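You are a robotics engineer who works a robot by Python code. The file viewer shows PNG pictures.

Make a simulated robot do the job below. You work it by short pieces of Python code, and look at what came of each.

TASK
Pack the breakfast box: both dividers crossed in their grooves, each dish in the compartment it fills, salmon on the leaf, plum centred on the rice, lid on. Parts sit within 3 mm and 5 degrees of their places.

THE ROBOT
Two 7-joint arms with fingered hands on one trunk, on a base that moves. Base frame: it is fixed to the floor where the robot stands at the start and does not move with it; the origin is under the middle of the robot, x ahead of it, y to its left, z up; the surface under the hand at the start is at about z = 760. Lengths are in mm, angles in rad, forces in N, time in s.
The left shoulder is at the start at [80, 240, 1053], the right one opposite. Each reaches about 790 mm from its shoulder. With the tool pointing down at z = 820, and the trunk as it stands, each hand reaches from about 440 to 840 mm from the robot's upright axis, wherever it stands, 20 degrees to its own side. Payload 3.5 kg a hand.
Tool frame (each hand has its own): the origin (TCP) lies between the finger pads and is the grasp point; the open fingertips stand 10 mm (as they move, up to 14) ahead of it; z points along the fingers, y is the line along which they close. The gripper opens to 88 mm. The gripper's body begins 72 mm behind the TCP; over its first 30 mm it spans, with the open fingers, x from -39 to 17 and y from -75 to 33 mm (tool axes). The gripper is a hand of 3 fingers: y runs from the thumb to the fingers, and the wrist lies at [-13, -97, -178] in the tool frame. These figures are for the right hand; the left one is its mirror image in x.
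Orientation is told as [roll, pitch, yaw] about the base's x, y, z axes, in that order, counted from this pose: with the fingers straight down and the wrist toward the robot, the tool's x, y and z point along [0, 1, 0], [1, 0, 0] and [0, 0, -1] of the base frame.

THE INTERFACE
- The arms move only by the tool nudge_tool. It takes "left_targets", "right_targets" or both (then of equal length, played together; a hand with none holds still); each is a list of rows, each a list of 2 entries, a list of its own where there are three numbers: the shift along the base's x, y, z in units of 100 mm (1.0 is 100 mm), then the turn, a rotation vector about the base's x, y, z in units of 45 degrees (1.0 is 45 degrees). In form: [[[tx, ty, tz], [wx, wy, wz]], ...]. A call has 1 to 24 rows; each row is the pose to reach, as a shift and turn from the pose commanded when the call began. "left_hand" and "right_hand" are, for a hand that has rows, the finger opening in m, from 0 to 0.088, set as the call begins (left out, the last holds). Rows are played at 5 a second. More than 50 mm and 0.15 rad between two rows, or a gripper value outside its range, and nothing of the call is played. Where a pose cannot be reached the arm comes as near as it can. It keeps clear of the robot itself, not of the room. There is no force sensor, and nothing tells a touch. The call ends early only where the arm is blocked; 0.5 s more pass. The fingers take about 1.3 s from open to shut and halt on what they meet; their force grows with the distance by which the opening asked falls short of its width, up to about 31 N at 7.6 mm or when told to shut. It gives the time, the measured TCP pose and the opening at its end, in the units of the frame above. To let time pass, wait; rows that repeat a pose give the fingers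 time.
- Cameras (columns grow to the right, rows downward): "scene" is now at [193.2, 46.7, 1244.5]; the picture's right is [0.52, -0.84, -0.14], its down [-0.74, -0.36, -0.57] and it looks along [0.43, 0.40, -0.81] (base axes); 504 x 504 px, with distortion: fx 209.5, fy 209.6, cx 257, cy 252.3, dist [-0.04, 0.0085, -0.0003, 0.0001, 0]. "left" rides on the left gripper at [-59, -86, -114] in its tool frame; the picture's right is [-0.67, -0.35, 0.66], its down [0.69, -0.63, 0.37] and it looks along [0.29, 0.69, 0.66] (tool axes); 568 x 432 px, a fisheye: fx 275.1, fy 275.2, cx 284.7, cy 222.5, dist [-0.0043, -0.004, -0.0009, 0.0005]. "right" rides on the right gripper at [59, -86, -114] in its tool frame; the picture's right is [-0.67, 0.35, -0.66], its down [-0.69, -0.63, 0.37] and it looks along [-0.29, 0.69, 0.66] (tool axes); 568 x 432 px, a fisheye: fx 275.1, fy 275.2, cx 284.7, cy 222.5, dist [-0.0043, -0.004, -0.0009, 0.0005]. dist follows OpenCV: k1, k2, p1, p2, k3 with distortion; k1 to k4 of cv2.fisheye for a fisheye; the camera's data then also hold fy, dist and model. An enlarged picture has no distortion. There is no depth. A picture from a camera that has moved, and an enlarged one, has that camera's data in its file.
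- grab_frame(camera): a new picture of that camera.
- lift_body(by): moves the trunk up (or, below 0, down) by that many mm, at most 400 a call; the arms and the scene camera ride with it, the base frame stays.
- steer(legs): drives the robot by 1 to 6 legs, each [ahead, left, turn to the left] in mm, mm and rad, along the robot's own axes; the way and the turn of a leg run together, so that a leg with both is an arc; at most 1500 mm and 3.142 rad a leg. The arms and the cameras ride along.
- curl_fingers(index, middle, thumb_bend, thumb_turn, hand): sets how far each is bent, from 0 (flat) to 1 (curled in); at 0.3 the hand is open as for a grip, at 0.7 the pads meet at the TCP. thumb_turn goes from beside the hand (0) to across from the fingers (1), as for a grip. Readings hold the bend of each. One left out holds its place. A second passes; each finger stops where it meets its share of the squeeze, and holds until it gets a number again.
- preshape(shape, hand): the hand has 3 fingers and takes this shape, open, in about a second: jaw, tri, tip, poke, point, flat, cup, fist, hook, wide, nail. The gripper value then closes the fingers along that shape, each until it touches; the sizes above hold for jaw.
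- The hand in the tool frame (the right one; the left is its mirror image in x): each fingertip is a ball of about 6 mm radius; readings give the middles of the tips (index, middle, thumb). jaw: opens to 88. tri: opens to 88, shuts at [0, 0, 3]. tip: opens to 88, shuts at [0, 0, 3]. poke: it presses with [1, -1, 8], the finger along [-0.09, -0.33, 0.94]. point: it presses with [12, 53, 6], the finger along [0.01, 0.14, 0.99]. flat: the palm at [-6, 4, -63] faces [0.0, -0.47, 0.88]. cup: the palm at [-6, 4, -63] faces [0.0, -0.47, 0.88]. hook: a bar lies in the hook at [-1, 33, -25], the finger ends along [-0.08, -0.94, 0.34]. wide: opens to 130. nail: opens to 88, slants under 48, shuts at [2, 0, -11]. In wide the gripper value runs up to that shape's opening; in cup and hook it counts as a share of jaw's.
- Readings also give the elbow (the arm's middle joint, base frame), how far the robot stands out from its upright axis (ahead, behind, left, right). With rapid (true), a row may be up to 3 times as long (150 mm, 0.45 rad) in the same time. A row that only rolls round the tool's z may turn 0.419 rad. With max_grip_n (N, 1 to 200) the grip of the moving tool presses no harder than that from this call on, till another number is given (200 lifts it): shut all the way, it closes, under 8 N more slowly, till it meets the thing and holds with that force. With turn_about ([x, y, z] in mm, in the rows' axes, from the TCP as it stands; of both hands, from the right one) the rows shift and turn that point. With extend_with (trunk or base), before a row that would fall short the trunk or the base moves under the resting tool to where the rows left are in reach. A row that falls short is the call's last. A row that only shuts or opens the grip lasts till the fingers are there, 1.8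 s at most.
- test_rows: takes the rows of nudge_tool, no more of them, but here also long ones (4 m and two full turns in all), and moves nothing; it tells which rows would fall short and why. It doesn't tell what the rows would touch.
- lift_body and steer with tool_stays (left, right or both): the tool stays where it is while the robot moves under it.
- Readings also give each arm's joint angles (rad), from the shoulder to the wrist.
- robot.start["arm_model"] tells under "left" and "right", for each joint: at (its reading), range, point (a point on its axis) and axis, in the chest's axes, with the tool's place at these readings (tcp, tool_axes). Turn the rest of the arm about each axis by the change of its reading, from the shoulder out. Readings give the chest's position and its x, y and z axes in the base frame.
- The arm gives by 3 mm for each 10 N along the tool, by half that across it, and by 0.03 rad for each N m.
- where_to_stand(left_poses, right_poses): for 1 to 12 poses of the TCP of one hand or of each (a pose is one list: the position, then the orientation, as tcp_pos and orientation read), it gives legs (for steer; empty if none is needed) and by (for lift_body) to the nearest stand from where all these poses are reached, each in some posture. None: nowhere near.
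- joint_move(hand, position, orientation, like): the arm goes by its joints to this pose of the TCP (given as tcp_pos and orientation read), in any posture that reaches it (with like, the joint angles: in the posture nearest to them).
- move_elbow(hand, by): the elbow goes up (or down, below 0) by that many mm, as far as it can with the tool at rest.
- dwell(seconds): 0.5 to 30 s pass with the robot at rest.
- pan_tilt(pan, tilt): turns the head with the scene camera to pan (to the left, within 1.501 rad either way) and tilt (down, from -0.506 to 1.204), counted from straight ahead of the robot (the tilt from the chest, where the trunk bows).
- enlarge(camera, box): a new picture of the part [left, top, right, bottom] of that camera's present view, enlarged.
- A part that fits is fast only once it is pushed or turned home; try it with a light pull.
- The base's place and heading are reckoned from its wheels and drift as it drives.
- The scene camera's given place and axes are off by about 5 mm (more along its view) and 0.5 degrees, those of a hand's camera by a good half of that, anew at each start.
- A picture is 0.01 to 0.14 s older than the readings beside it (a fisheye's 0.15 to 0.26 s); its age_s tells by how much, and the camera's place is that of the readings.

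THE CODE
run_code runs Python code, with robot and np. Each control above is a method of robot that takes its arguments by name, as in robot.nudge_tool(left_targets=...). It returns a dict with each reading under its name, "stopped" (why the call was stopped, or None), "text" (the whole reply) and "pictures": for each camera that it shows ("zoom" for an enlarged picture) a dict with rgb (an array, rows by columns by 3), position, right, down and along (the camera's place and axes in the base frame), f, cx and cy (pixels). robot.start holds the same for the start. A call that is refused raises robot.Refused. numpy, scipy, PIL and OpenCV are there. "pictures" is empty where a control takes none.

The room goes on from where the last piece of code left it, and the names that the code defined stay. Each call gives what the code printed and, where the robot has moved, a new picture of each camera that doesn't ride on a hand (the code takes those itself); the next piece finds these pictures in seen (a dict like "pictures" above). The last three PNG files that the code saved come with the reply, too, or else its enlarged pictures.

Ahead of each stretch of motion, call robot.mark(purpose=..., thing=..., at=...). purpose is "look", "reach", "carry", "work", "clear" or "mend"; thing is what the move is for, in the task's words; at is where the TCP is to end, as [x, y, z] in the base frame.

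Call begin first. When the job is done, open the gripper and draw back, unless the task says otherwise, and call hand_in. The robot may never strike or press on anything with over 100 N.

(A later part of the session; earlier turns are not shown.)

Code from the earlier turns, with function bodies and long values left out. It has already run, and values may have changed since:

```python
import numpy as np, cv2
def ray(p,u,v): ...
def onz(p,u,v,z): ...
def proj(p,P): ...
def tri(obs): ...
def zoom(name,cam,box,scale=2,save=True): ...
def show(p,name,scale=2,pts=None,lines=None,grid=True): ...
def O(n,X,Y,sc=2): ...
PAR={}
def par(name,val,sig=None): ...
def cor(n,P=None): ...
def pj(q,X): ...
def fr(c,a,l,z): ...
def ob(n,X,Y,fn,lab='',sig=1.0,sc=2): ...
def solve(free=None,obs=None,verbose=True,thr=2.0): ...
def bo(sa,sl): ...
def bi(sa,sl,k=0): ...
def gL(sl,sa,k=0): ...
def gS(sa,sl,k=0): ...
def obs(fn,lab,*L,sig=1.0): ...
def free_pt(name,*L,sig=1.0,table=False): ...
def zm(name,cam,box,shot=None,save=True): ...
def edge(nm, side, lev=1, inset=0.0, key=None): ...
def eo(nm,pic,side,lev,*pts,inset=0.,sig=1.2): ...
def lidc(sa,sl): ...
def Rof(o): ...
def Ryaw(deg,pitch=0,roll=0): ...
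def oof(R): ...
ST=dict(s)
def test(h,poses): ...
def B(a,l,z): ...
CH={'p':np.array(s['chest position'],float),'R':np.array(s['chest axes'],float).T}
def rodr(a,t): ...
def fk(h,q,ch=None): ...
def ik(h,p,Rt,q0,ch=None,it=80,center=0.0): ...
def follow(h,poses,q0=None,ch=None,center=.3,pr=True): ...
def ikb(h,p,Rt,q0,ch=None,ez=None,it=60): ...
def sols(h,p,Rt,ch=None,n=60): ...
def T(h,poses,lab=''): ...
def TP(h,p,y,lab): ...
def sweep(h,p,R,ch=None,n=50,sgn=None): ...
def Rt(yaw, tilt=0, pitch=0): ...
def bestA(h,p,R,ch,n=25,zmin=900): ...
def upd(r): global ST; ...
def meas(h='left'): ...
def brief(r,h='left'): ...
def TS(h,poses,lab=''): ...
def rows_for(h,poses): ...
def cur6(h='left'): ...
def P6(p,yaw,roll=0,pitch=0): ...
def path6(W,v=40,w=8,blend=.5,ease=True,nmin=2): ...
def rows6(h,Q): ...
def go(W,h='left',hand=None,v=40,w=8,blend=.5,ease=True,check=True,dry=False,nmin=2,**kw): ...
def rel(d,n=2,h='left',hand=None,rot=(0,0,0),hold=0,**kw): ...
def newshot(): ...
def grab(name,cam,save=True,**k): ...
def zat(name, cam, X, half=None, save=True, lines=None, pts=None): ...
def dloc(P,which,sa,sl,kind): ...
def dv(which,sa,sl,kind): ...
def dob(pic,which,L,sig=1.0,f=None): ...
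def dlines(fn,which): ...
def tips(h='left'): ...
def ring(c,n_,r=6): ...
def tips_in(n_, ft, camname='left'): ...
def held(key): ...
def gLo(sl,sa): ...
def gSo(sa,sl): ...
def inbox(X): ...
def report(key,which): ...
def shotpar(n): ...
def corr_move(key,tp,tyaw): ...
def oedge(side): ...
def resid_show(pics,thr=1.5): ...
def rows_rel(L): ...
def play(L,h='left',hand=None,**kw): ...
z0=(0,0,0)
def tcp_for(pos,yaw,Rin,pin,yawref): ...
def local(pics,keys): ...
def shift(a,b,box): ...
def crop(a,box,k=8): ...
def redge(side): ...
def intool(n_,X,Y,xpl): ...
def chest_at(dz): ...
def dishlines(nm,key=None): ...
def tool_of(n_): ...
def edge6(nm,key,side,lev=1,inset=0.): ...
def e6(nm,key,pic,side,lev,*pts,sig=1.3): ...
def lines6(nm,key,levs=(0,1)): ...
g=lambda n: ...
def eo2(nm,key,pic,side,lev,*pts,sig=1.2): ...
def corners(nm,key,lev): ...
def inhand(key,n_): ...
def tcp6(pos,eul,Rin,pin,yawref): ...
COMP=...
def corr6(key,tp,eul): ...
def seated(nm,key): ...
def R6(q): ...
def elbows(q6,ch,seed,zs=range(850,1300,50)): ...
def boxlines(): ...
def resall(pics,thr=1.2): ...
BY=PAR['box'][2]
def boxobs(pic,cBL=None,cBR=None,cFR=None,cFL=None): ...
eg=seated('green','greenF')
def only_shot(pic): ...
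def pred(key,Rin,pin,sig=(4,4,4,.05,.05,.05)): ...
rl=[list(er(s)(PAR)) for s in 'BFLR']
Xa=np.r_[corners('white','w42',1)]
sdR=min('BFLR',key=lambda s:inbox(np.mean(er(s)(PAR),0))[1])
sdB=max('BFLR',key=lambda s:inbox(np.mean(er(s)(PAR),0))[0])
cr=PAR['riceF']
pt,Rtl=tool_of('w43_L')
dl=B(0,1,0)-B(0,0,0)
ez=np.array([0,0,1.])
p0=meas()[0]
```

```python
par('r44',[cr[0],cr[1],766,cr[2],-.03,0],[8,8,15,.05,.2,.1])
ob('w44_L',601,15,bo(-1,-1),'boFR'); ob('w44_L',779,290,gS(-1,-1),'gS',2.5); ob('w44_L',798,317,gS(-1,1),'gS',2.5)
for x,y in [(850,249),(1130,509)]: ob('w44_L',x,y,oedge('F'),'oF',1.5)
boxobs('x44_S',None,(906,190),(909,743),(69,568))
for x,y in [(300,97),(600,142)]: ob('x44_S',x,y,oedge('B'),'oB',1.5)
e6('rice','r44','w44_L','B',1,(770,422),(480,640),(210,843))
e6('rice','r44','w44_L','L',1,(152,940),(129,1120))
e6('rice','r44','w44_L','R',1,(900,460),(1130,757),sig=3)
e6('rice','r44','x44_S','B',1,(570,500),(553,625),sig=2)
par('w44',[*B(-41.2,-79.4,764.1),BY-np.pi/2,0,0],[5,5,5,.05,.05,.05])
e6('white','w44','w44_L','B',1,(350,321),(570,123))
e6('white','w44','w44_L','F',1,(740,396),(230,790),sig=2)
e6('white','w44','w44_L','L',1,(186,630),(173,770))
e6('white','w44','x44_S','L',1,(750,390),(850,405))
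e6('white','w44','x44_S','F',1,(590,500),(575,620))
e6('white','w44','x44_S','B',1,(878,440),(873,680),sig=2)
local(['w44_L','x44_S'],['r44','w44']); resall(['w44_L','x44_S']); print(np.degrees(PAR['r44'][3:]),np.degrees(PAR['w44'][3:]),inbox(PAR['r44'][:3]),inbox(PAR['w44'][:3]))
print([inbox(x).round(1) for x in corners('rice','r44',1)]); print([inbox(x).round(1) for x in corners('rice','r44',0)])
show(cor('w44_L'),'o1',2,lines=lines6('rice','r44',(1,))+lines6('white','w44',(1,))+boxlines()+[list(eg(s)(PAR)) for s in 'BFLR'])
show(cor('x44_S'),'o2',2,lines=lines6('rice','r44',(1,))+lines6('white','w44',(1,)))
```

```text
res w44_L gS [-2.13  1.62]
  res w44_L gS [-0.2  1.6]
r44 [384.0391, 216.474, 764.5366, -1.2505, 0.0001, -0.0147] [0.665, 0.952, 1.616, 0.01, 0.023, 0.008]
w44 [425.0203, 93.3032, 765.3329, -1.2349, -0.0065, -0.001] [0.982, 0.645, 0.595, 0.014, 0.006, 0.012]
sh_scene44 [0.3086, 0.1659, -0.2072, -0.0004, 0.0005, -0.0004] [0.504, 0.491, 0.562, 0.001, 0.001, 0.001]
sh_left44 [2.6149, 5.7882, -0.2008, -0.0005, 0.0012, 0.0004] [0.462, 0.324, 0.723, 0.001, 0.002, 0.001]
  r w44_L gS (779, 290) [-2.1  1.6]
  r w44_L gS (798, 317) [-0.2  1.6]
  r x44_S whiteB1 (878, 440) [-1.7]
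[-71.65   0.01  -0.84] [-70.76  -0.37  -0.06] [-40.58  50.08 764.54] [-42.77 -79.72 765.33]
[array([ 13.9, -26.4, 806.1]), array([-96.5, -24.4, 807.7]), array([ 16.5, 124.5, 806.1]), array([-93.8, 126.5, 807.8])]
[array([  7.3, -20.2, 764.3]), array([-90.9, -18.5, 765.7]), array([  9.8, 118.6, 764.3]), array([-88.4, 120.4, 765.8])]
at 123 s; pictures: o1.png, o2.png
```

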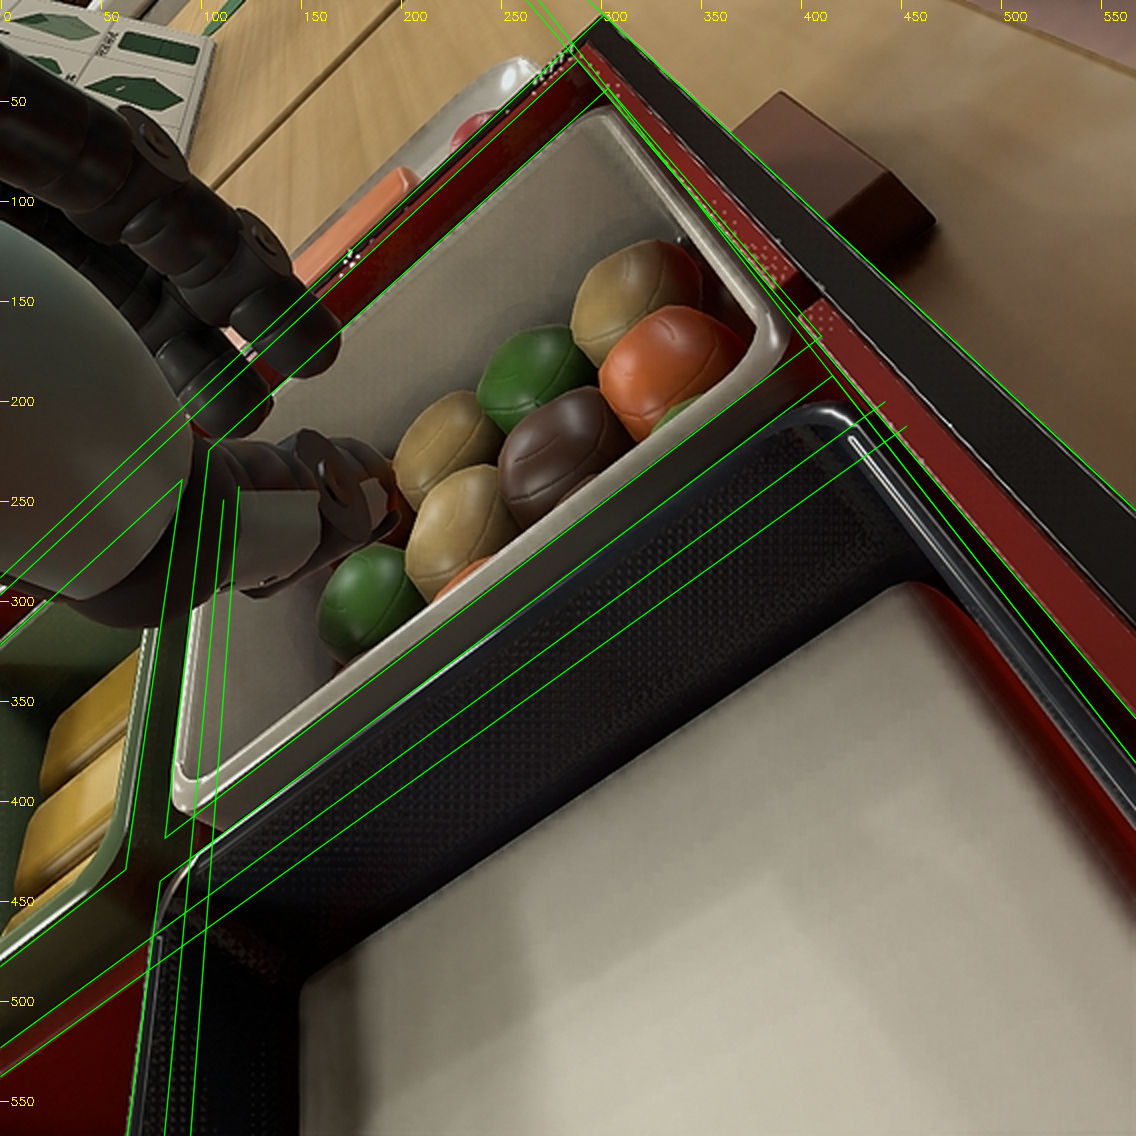

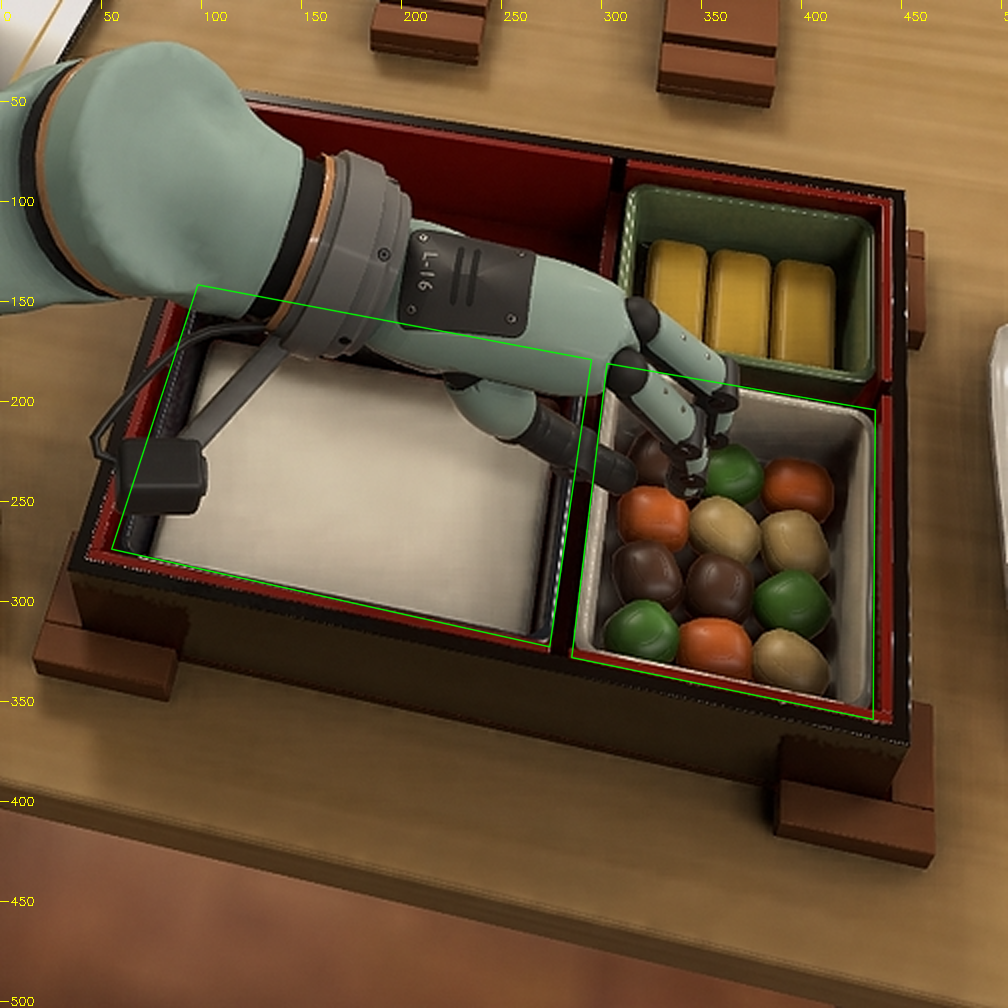

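```python
cb=PAR['blue2']; gB=P6(fr(cb,-35.0,0,758+36.8),np.degrees(cb[2]),0,-22); print(gB)
pre=gB.copy(); pre[2]+=30
c=cur6(); a=c+(pre-c)*.2; a[2]=868; b=c+(pre-c)*.9; b[2]=862
go([a,b,pre],v=45,w=8,blend=[(.9,.3),(.3,.9)],dry=True)
elbows(gB,CH,ST['left_joint angles'],zs=range(850,1250,50))
```

```text
[263.88 413.48 794.8    0.   -22.   -14.78]
10 rows every row is in reach
left fingertips at the last pose, as now bent (base frame): [[274.0, 405.0, 826.0], [279.0, 418.0, 826.0], [255.0, 414.0, 817.0]]
[[407.  138.5 848.1  -0.4 -30.1 -66.2]
 [392.1 167.  857.6  -0.4 -29.3 -60.8]
 [373.1 203.7 864.6  -0.3 -28.2 -54. ]
 [353.7 240.8 866.2  -0.3 -27.1 -47. ]
 [334.4 278.  865.2  -0.2 -26.  -40.1]
 [315.  315.2 864.1  -0.2 -24.9 -33.1]
 [295.7 352.3 860.8  -0.1 -23.8 -26.2]
 [277.3 387.6 848.4  -0.  -22.8 -19.6]
 [267.8 405.9 834.   -0.  -22.2 -16.2]
 [263.9 413.5 824.8   0.  -22.  -14.8]]
    [-0.49  0.18  0.56  1.95 -2.1   1.11  1.71] [-118.  301.  950.] marg 0.56
    [-0.62  0.49  0.31  1.94 -1.81  0.7   1.9 ] [-146.  376. 1000.] marg 0.53
    [-0.68  0.76  0.12  1.94 -1.49  0.35  1.95] [-141.  437. 1050.] marg 0.47
    [-0.69  1.04 -0.08  1.94  0.02  0.09  0.75] [-110.  487. 1100.] marg 0.46
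    [-0.58  1.34 -0.4   1.94  1.35  0.4  -0.54] [ -50.  526. 1150.] marg 0.57
    [ 0.52  1.61 -1.84  1.97  1.44  1.04 -0.7 ] [  86.  538. 1200.] marg 0.54
at 123 s; pictures: scene
```

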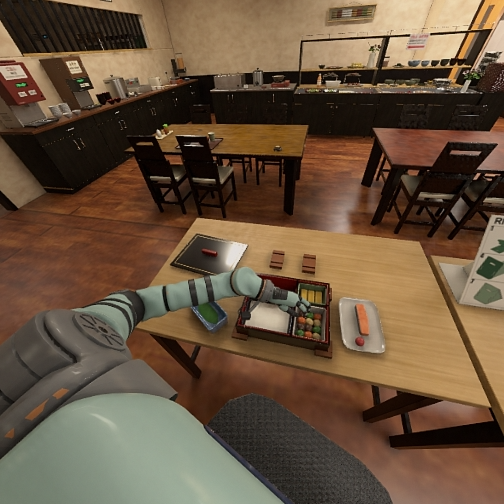

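```python
robot.mark(purpose='reach',thing='blue dish with the leaf',at=gB[:3].round().tolist())
r=go([a,b,pre],v=45,w=8,blend=[(.9,.3),(.3,.9)],hand=18); newshot()
Xb=np.array([x for l in dishlines('blue','blue2') for x in l])
zm('x45_S','scene',[228,262,340,374],save=False); show(cor('x45_S'),'x45_S',2)
zat('b45_S','scene',Xb,half=32)
zat('b45_L','left',Xb)
```

```text
10 rows; err [-0.58 -0.28 -1.3   0.17  0.06  0.12]
t 125.3 stopped None pos [263.3, 413.2, 823.5] ori [  0.17 -21.94 -14.67] open 17.7 q [-0.768, 0.918, 0.119, 2.044, -1.454, 0.215, 2.119] elb [-138.6, 466.4, 1090.8] chest [-4.5, 0.3, 1207.0] base [1.5, -4.9, -0.001]
at 125 s; pictures: scene, x45_S.png, b45_S.png, b45_L.png
```

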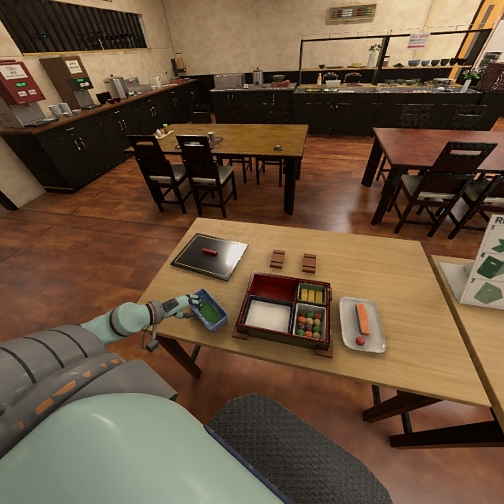

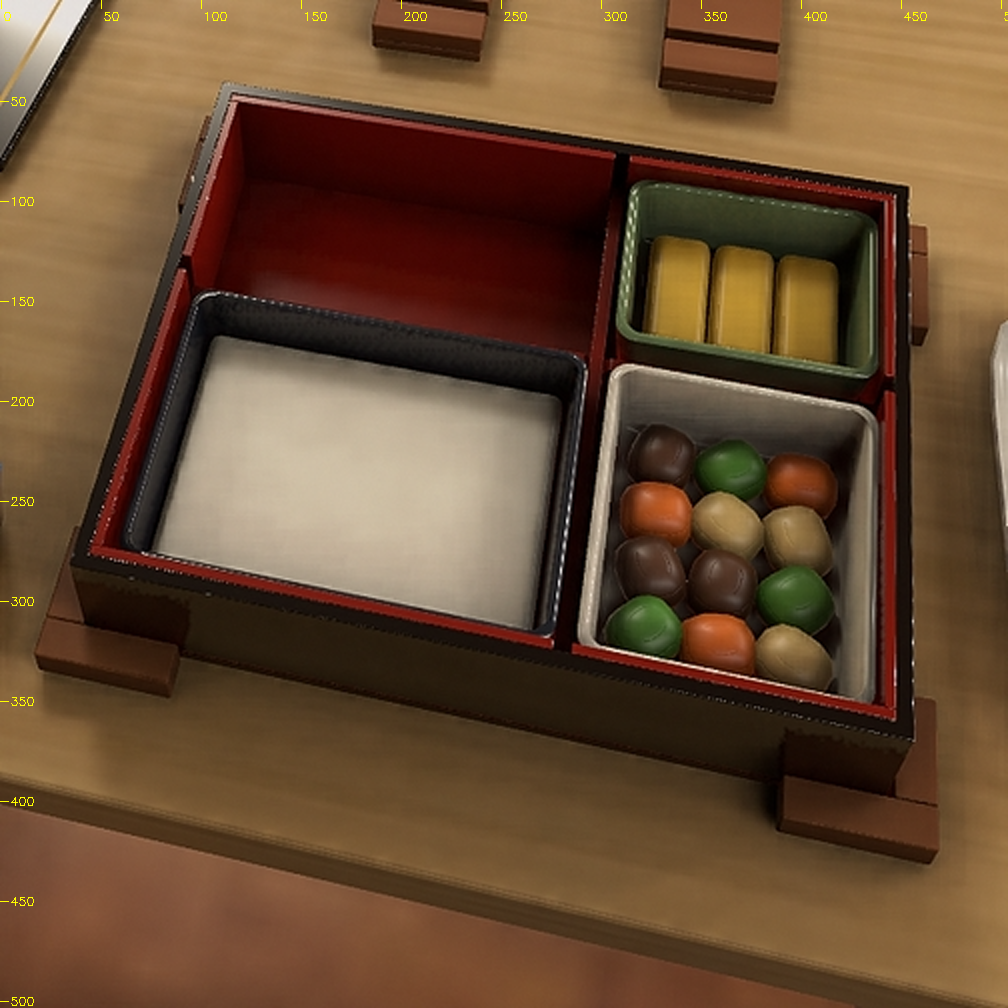

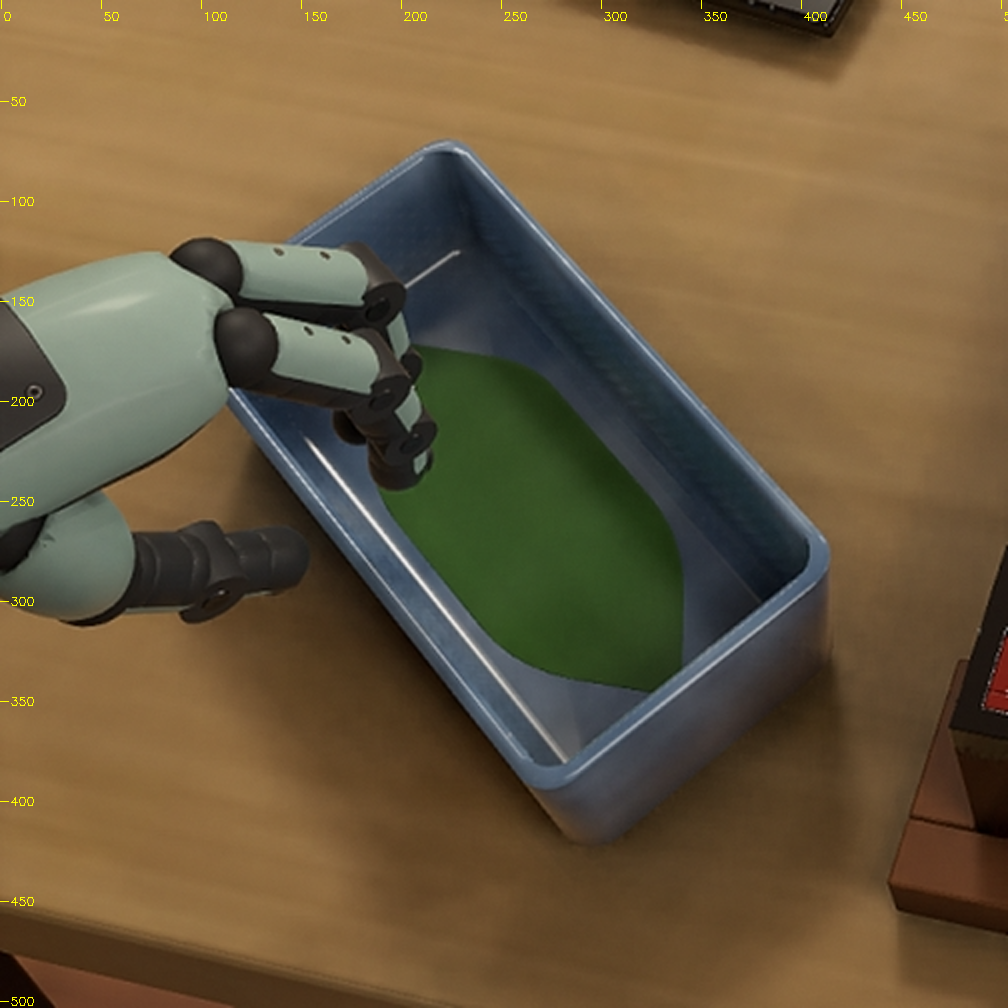

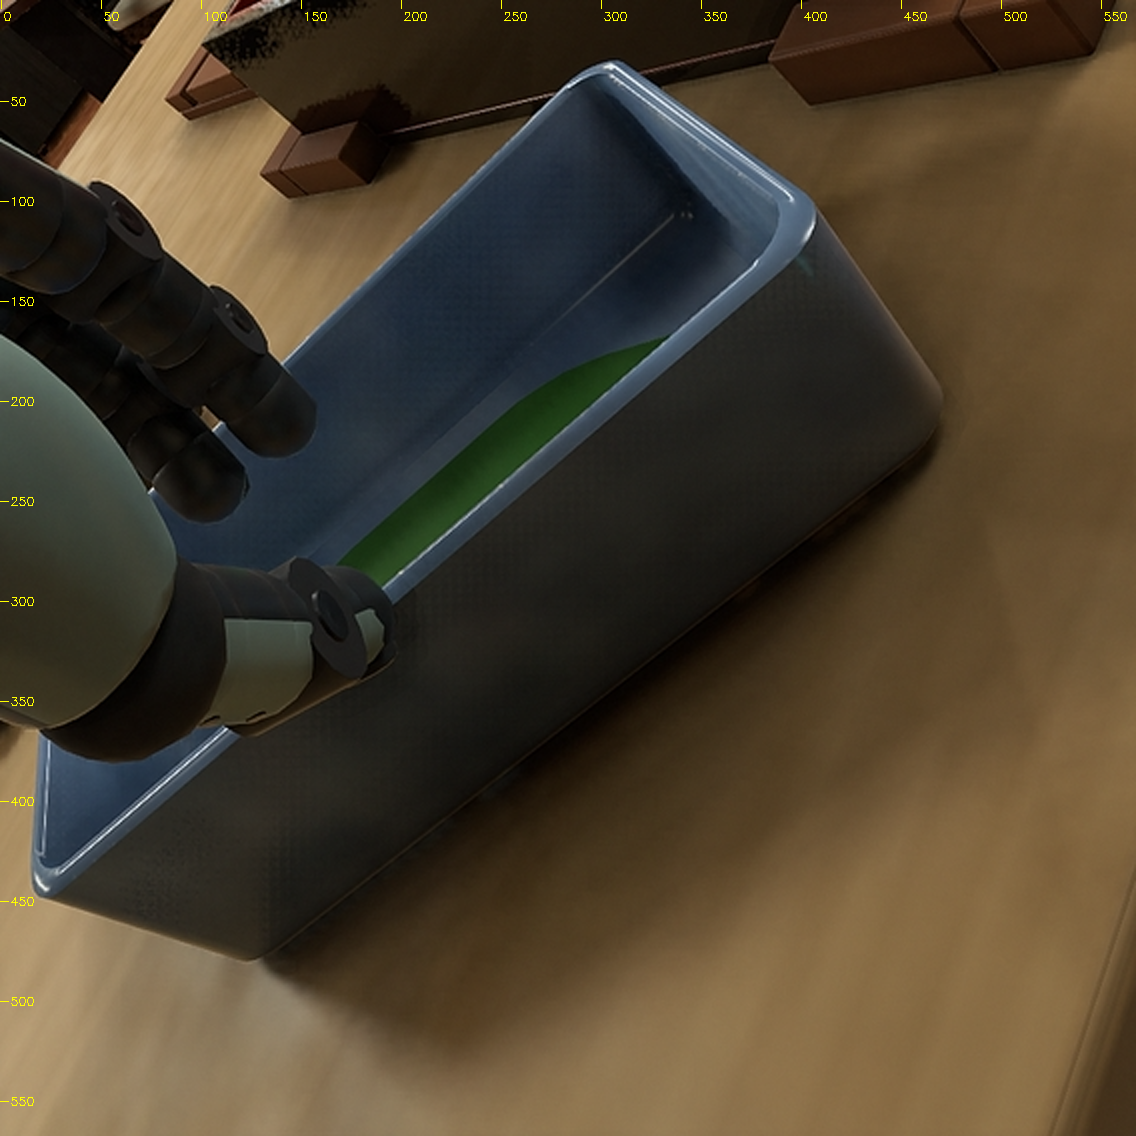

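```python
boxobs('x45_S',(222,83),(910,187),(914,739),(71,564))
par('whiteF',np.r_[B(-41.2,-79.4,0)[:2],BY-np.pi/2]); ew=seated('white','whiteF')
for sd,pts in (('L',[(640,365),(850,402)]),('F',[(607,390),(578,620)]),('B',[(881,440),(877,680)])):
    for x,y in pts: ob('x45_S',x,y,ew(sd),'wF'+sd,1.3)
par('riceG',PAR['riceF'].copy()); er=seated('rice','riceG')
for sd,pts in (('L',[(230,291),(560,351)]),('B',[(586,380),(556,620)]),('F',[(188,310),(126,520)])):
    for x,y in pts: ob('x45_S',x,y,er(sd),'rG'+sd,1.3)
eo2('blue','blue2','b45_S','L',1,(300,233),(425,146))
eo2('blue','blue2','b45_S','B',1,(480,162),(815,526))
eo2('blue','blue2','b45_S','R',1,(815,590),(580,779))
eo2('blue','blue2','b45_S','F',1,(235,416),(515,770))
eo2('blue','blue2','b45_L','B',1,(295,350),(570,81))
eo2('blue','blue2','b45_L','R',1,(640,72),(795,185))
eo2('blue','blue2','b45_L','F',1,(770,280),(410,594),(80,874),sig=2)
eo2('blue','blue2','b45_L','L',1,(38,745),(32,860))
eo2('blue','blue2','b45_L','F',0,(900,463),(300,932),sig=2)
local(['x45_S','b45_S','b45_L','b34_S'],['blue2','whiteF','riceG']); resall(['x45_S','b45_S','b45_L'])
print('white',inbox(np.r_[PAR['whiteF'][:2],0])[:2]-COMP['FR'],np.degrees(PAR['whiteF'][2]-BY)+90,'rice',inbox(np.r_[PAR['riceG'][:2],0])[:2]-COMP['FL'],np.degrees(PAR['riceG'][2]-BY)+90)
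pt,Rtl=tool_of('b45_L'); print(pt,meas()[0])
show(cor('b45_L'),'o1',2,lines=dishlines('blue','blue2'))
```

```text
blue2 [297.956, 404.4408, -0.2567] [0.421, 0.464, 0.003]
whiteF [425.6342, 93.2267, -1.2421] [0.843, 0.582, 0.009]
riceG [383.0871, 216.4104, -1.2357] [0.863, 0.622, 0.008]
sh_scene34 [0.0798, -0.0081, 0.0616, -0.0, 0.0002, -0.0001] [0.515, 0.513, 0.585, 0.001, 0.001, 0.001]
sh_scene45 [0.2239, 0.0657, -0.1381, -0.0001, 0.0005, -0.0] [0.49, 0.479, 0.521, 0.001, 0.001, 0.001]
sh_left45 [2.0634, 1.1945, 0.0191, -0.0007, 0.0008, -0.0002] [0.498, 0.48, 0.582, 0.001, 0.002, 0.001]
  r b45_L blueF1 (410, 594) [1.2]
white [-1.02 -0.6 ] -0.5345606688150895 rice [-0.31 -0.88] -0.1704204883414775
[262.46 412.14 823.49] [263.3 413.2 823.5]
at 125 s; pictures: o1.png
```

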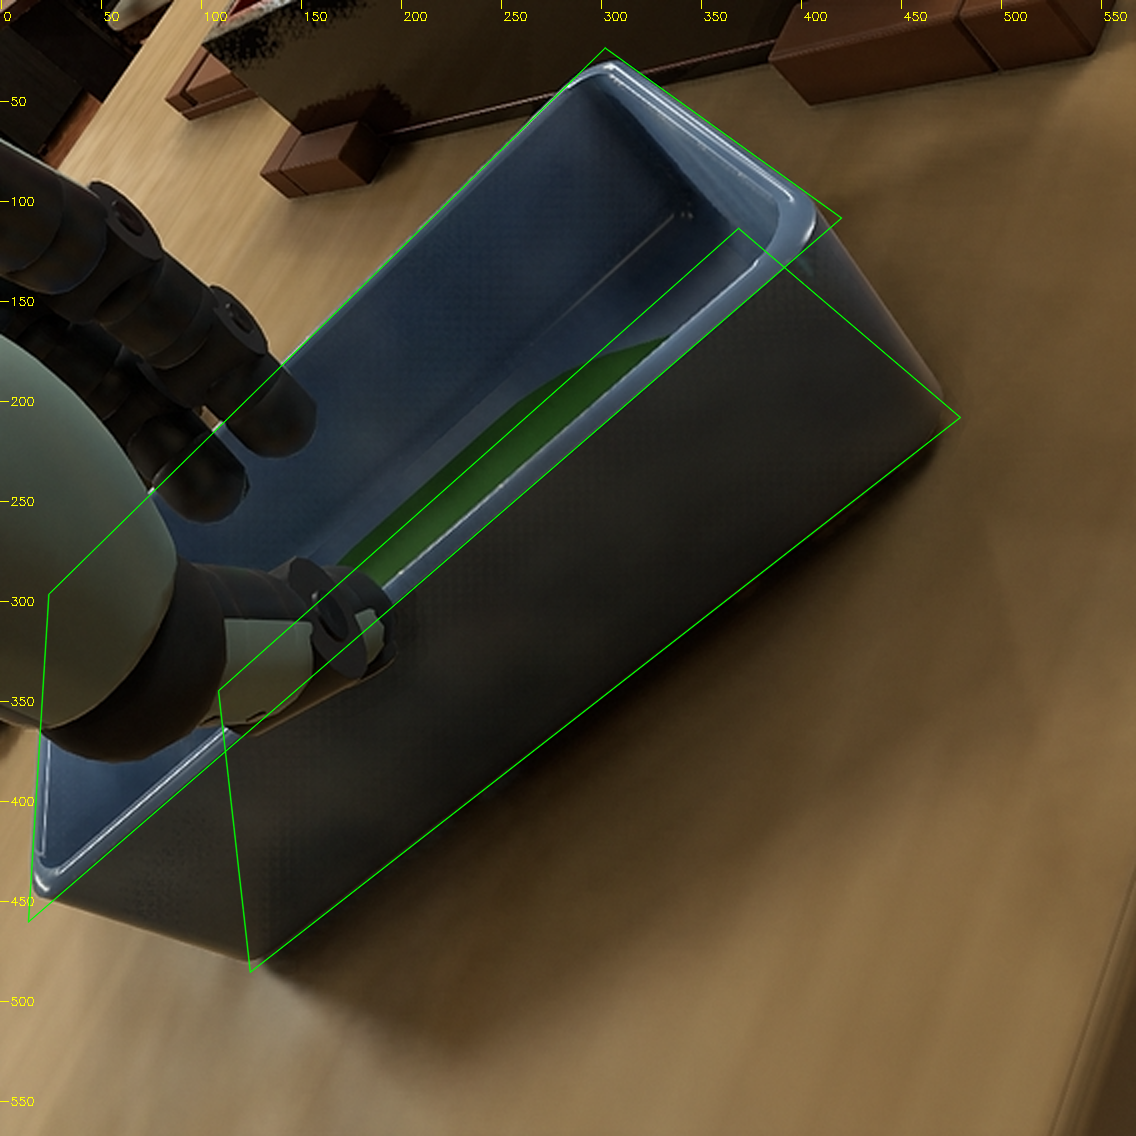

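```python
cb=PAR['blue2']; tgt=fr(cb,-35.0,0.5,758+36.8); d=tgt-pt; print(d)
robot.mark(purpose='reach',thing='blue dish with the leaf',at=tgt.round().tolist())
r=play([(np.r_[d[:2],d[2]*.35],z0),(np.r_[d[:2],d[2]*.8],z0),(d,z0)]); newshot()
zat('b46_L','left',Xb,lines=dishlines('blue','blue2'))
```

```text
[  1.77   1.67 -28.69]
t 126.3 stopped None pos [266.0, 413.5, 795.7] ori [  0.17 -21.94 -14.67] open 17.7 q [-0.7, 0.822, 0.096, 1.951, -1.41, 0.288, 1.948] elb [-136.1, 449.0, 1060.1] chest [-4.7, 0.2, 1207.0] base [1.5, -4.9, -0.001]
at 126 s; pictures: scene, b46_L.png
```

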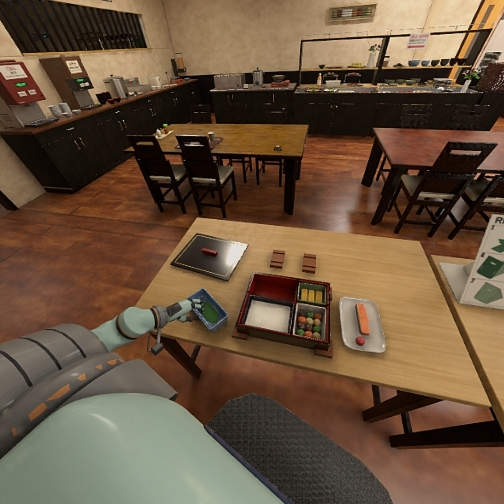

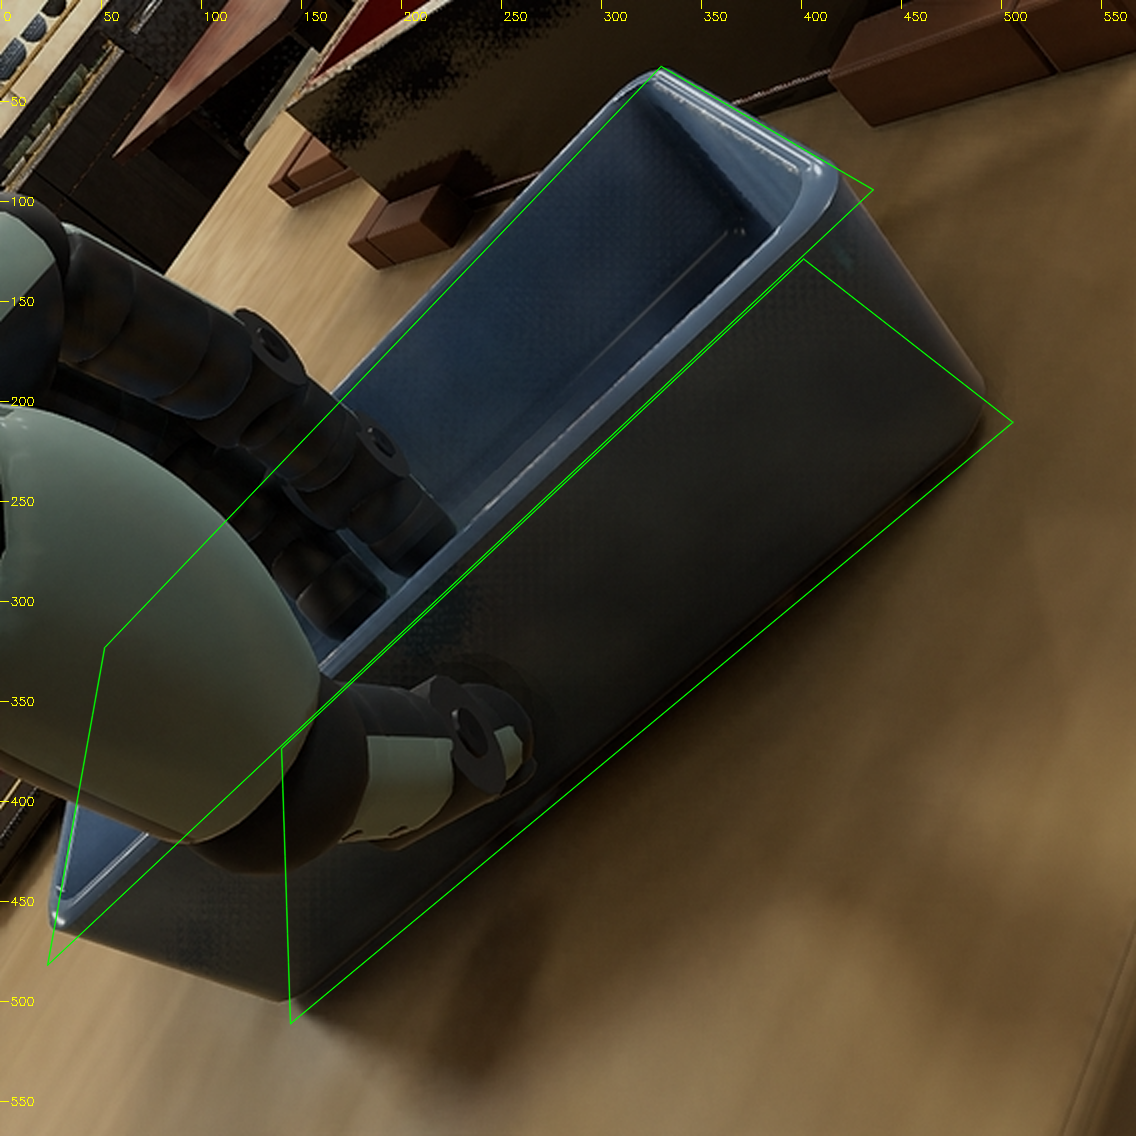

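```python
eo2('blue','blue2','b46_L','B',1,(340,386),(615,97))
eo2('blue','blue2','b46_L','R',1,(680,74),(815,154))
eo2('blue','blue2','b46_L','F',1,(790,252),(450,562),(100,897),sig=2)
eo2('blue','blue2','b46_L','L',1,(68,810),(52,890))
eo2('blue','blue2','b46_L','F',0,(940,462),(330,978),sig=2)
only_shot('b46_L'); pt,Rtl=tool_of('b46_L'); e=tgt-pt; print(pt,e)
if np.abs(e).max()<2.5:
    r=rel([0,0,float(np.clip(e[2],-1.5,0.5))],1,hand=0,hold=3); print(ST['left_fingertips'])
    robot.mark(purpose='carry',thing='blue dish with the leaf',at=B(24,51,815).round().tolist())
    r=play([([0,0,3],z0),([0,0,9],z0),([0,0,18],z0),([0,0,24],z0)]); print(ST['left_fingertips']); newshot()
    Xb2=Xb+[0,0,22]
    zat('b47_L','left',Xb2); zat('b47_S','scene',Xb2,half=32)
```

```text
r b46_L blueF1 (790, 252) [2.2]
  r b46_L blueF1 (450, 562) [-2.]
[ 1.11  1.07 -0.34 -0.    0.    0.  ]
[264.81 414.9  796.3 ] [-0.58 -1.09 -1.5 ]
t 127.5 stopped None pos [266.9, 415.5, 793.9] ori [  0.11 -21.89 -14.9 ] open 1.8 q [-0.695, 0.819, 0.093, 1.946, -1.41, 0.29, 1.943] elb [-135.3, 449.3, 1057.2] chest [-4.4, 0.2, 1206.9] base [1.5, -4.9, -0.001]
[[-2.0, 4.7, 2.6], [8.8, 6.2, 3.4], [1.4, -5.1, 2.3]]
t 128.8 stopped None pos [266.5, 414.2, 817.4] ori [  0.23 -21.77 -14.9 ] open 0.3 q [-0.747, 0.918, 0.103, 2.021, -1.438, 0.213, 2.1] elb [-132.1, 469.5, 1086.8] chest [-4.3, 0.5, 1207.0] base [1.5, -4.9, -0.001]
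[[-4.4, 5.2, 3.4], [8.1, 5.8, 3.4], [-0.3, -5.4, 1.6]]
at 129 s; pictures: scene, b47_L.png, b47_S.png
```

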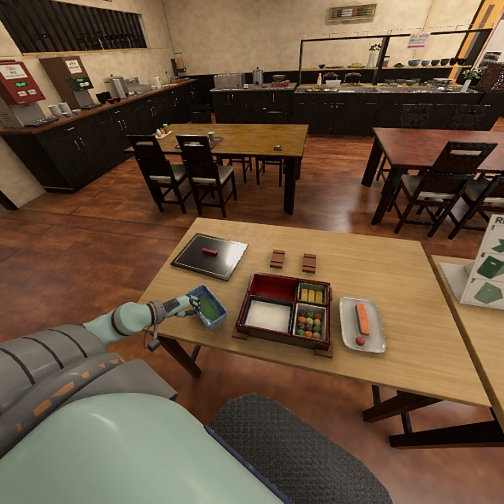

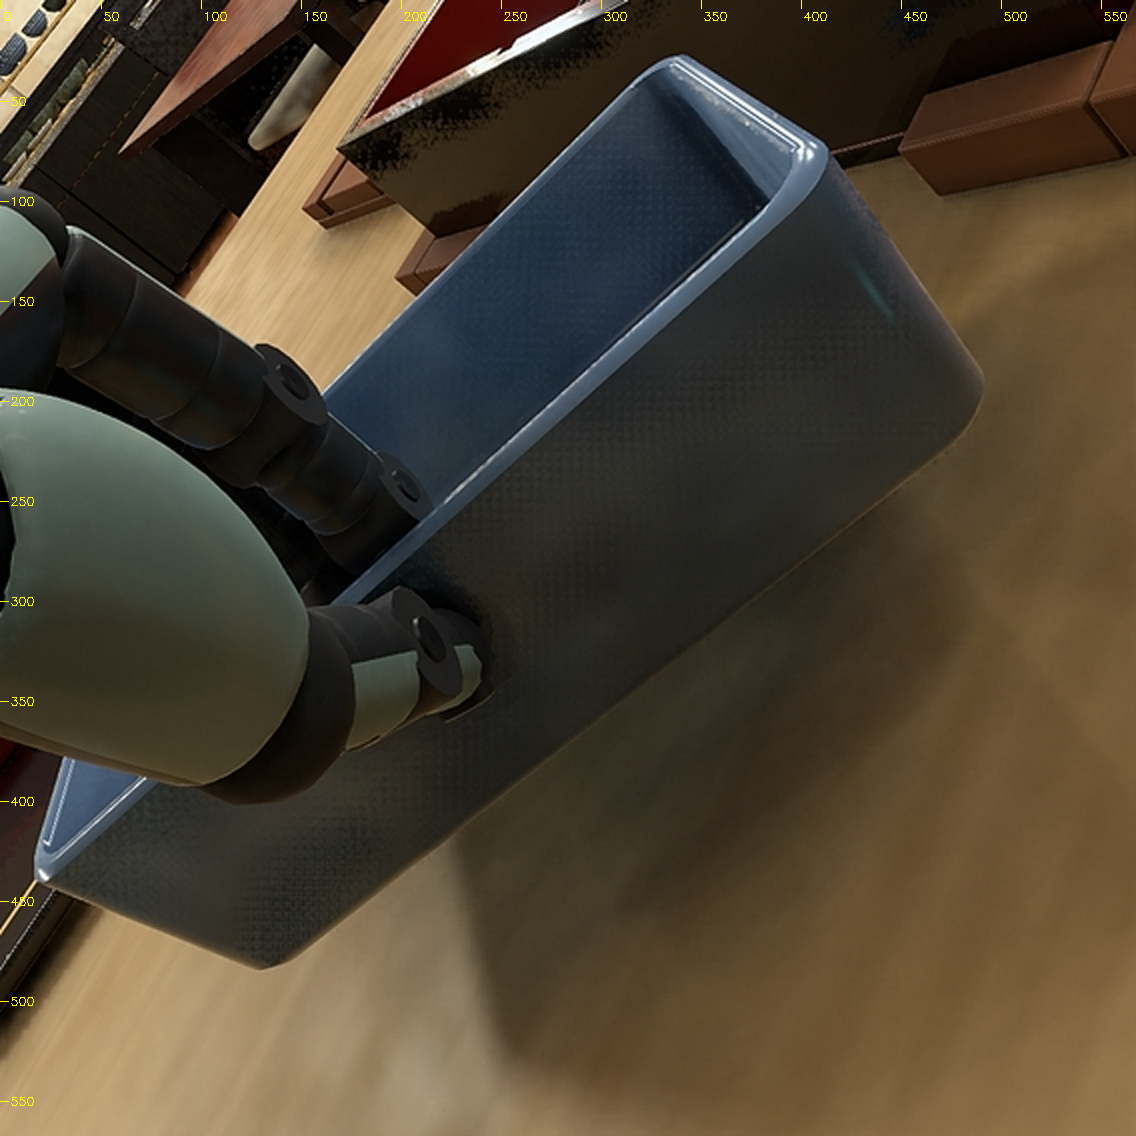

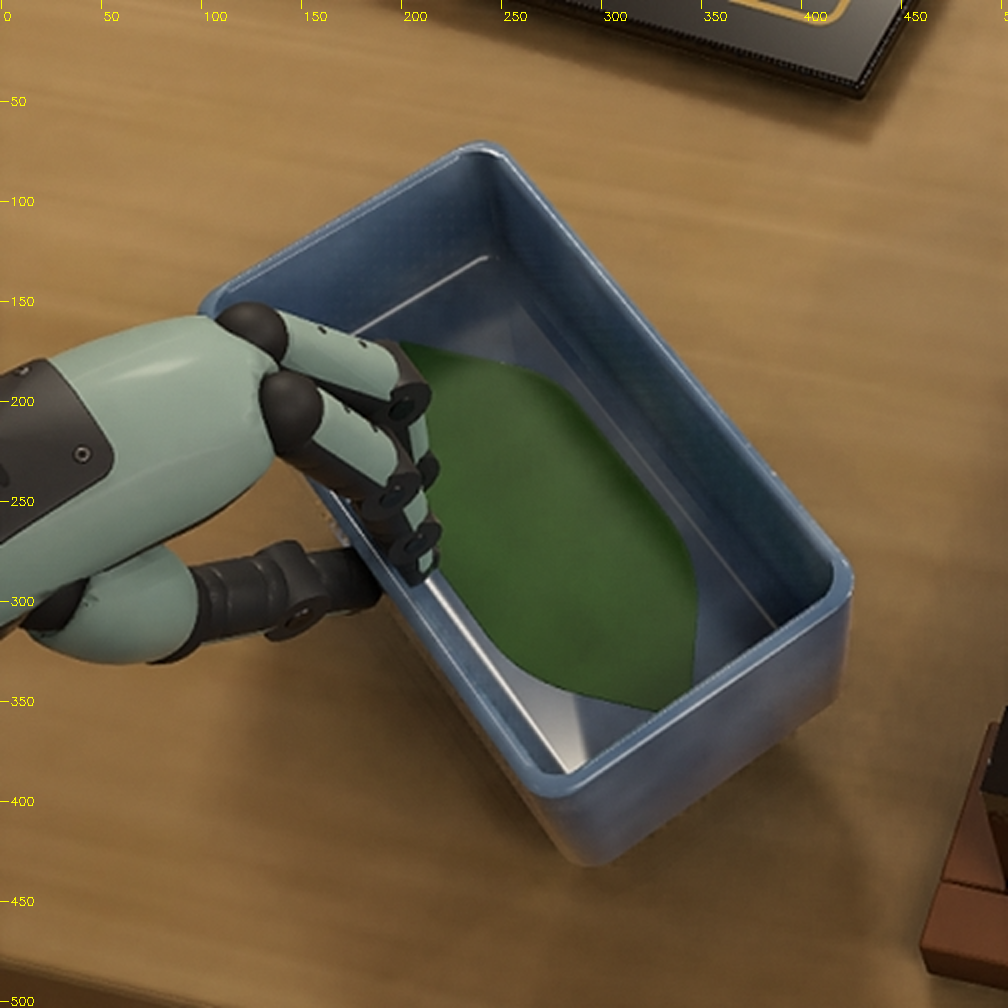

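```python
par('b47',[cb[0],cb[1],779,cb[2],.05,0],[6,6,8,.08,.15,.08])
e6('blue','b47','b47_L','B',1,(335,386),(635,80))
e6('blue','b47','b47_L','R',1,(700,66),(805,131))
e6('blue','b47','b47_L','F',1,(775,227),(440,530),(80,855),sig=2)
e6('blue','b47','b47_L','L',1,(60,765),(38,840))
e6('blue','b47','b47_L','F',0,(935,462),(310,945))
e6('blue','b47','b47_S','L',1,(220,284),(460,146))
e6('blue','b47','b47_S','B',1,(515,164),(838,554))
e6('blue','b47','b47_S','R',1,(835,607),(585,790),sig=1.6)
e6('blue','b47','b47_S','F',1,(400,603),(515,773),sig=1.6)
e6('blue','b47','b47_S','R',0,(820,714),(630,853))
local(['b47_L','b47_S'],['b47']); resall(['b47_L','b47_S']); print(np.degrees(PAR['b47'][3:]))
RinB,pinB=inhand('b47','b47_L'); print('TCP in dish',-RinB.T@pinB, 'tips',(np.array(ST['left_fingertips'])-pinB)@RinB)
hovB=tcp6(B(59.25,51.2,823),[BY,np.radians(-0.5),0],RinB,pinB,19); print(hovB)
c=cur6(); u=c.copy(); u[2]=876; u[4]=hovB[4]; u[:2]+=(hovB[:2]-c[:2])*.04; m=hovB.copy(); m[2]=878
endB=hovB.copy(); endB[2]-=44
elbows(endB,CH,[0.487,0.387,-0.965,1.695,-0.009,-1.717,2.016],zs=range(850,1150,50))
go([u,m,hovB],v=33,w=5.5,blend=[(.55,.2),(.2,.9)],dry=True)
```

```text
b47 [297.3289, 403.2807, 783.3441, -0.2964, 0.0574, 0.0097] [0.842, 0.8, 0.964, 0.005, 0.006, 0.004]
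sh_scene47 [-0.0137, -0.2292, -0.0394, 0.0005, -0.0, 0.0001] [0.556, 0.564, 0.584, 0.001, 0.001, 0.001]
sh_left47 [0.6462, 0.2655, -0.074, -0.0003, 0.0003, -0.0001] [0.776, 0.884, 0.816, 0.001, 0.001, 0.001]
  r b47_L blueB1 (635, 80) [-1.3]
  r b47_L blueF0 (310, 945) [-1.3]
  r b47_S blueB1 (838, 554) [1.8]
  r b47_S blueR1 (835, 607) [2.4]
  r b47_S blueF1 (400, 603) [-3.2]
[-16.98   3.29   0.55]
TCP in dish [-35.74   1.55  34.42] tips [[-29.43  -2.63  33.58]
 [-29.36   9.89  33.71]
 [-39.94   1.05  30.68]]
[443.34 240.15 857.1   -0.67 -25.56  21.81]
    [ 0.16  0.61 -0.71  1.97 -0.11 -1.5   1.83] [ 84. 397. 950.] marg 0.54
    [ 0.41  0.82 -1.04  1.98  0.09 -1.71  2.21] [ 147.  435. 1000.] marg 0.53
    [ 0.69  0.92 -1.4   1.99  0.29 -1.85  2.54] [ 205.  442. 1050.] marg 0.46
    [ 1.    0.91 -1.78  1.99  0.48 -1.93  2.86] [ 261.  424. 1100.] marg 0.14
11 rows every row is in reach
left fingertips at the last pose, as now bent (base frame): [[450.0, 238.0, 857.0], [446.0, 250.0, 858.0], [440.0, 239.0, 854.0]]
[[268.  412.7 830.2   0.2 -22.6 -14.9]
 [272.5 408.3 855.4   0.2 -24.2 -14.6]
 [290.8 390.3 873.6   0.1 -25.4 -11.1]
 [313.9 367.6 876.5   0.  -25.6  -6.2]
 [337.  344.8 876.7  -0.1 -25.6  -1.2]
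 [360.2 321.9 877.   -0.2 -25.6   3.8]
 [383.4 299.1 877.3  -0.3 -25.6   8.9]
 [406.6 276.3 877.6  -0.5 -25.6  13.9]
 [429.7 253.6 875.3  -0.6 -25.6  18.9]
 [441.7 241.7 866.4  -0.7 -25.6  21.5]
 [443.3 240.2 857.1  -0.7 -25.6  21.8]]
at 129 s; pictures: scene
```

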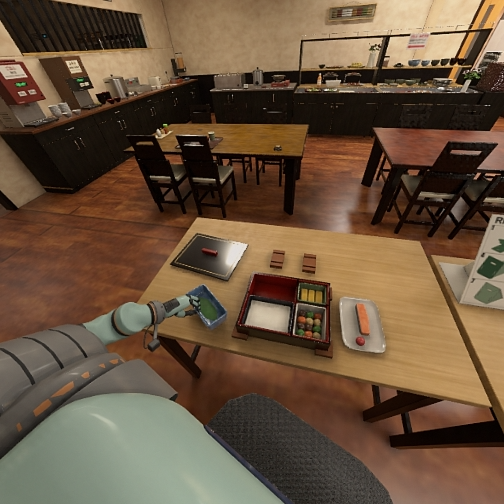

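```python
robot.mark(purpose='carry',thing='blue dish with the leaf',at=endB[:3].round().tolist())
r=go([u,m,hovB],v=33,w=5.5,blend=[(.55,.2),(.2,.9)]); print(ST['left_fingertips']); newshot()
pred('b48',RinB,pinB)
Xa=np.r_[corners('blue','b48',0),corners('blue','b48',1)]
zat('b48_L','left',np.r_[Xa,[B(107,-137,815),B(18,137,815),B(18,-28,796)]])
zm('b48_S','scene',[228,245,345,362],save=False); show(cor('b48_S'),'b48_S',2)
```

```text
11 rows; err [-1.04  1.15  3.   -0.08  0.24 -0.15]
t 131.4 stopped None pos [442.3, 241.3, 860.1] ori [ -0.74 -25.32  21.66] open 0.3 q [0.155, 0.625, -0.634, 2.117, 0.005, -1.616, 1.744] elb [87.3, 395.7, 956.2] chest [-5.2, 0.8, 1208.9] base [1.5, -4.9, -0.001]
[[-4.4, 5.2, 3.4], [10.8, 7.3, 3.3], [2.9, -3.8, 0.9]]
at 131 s; pictures: scene, b48_L.png, b48_S.png
```

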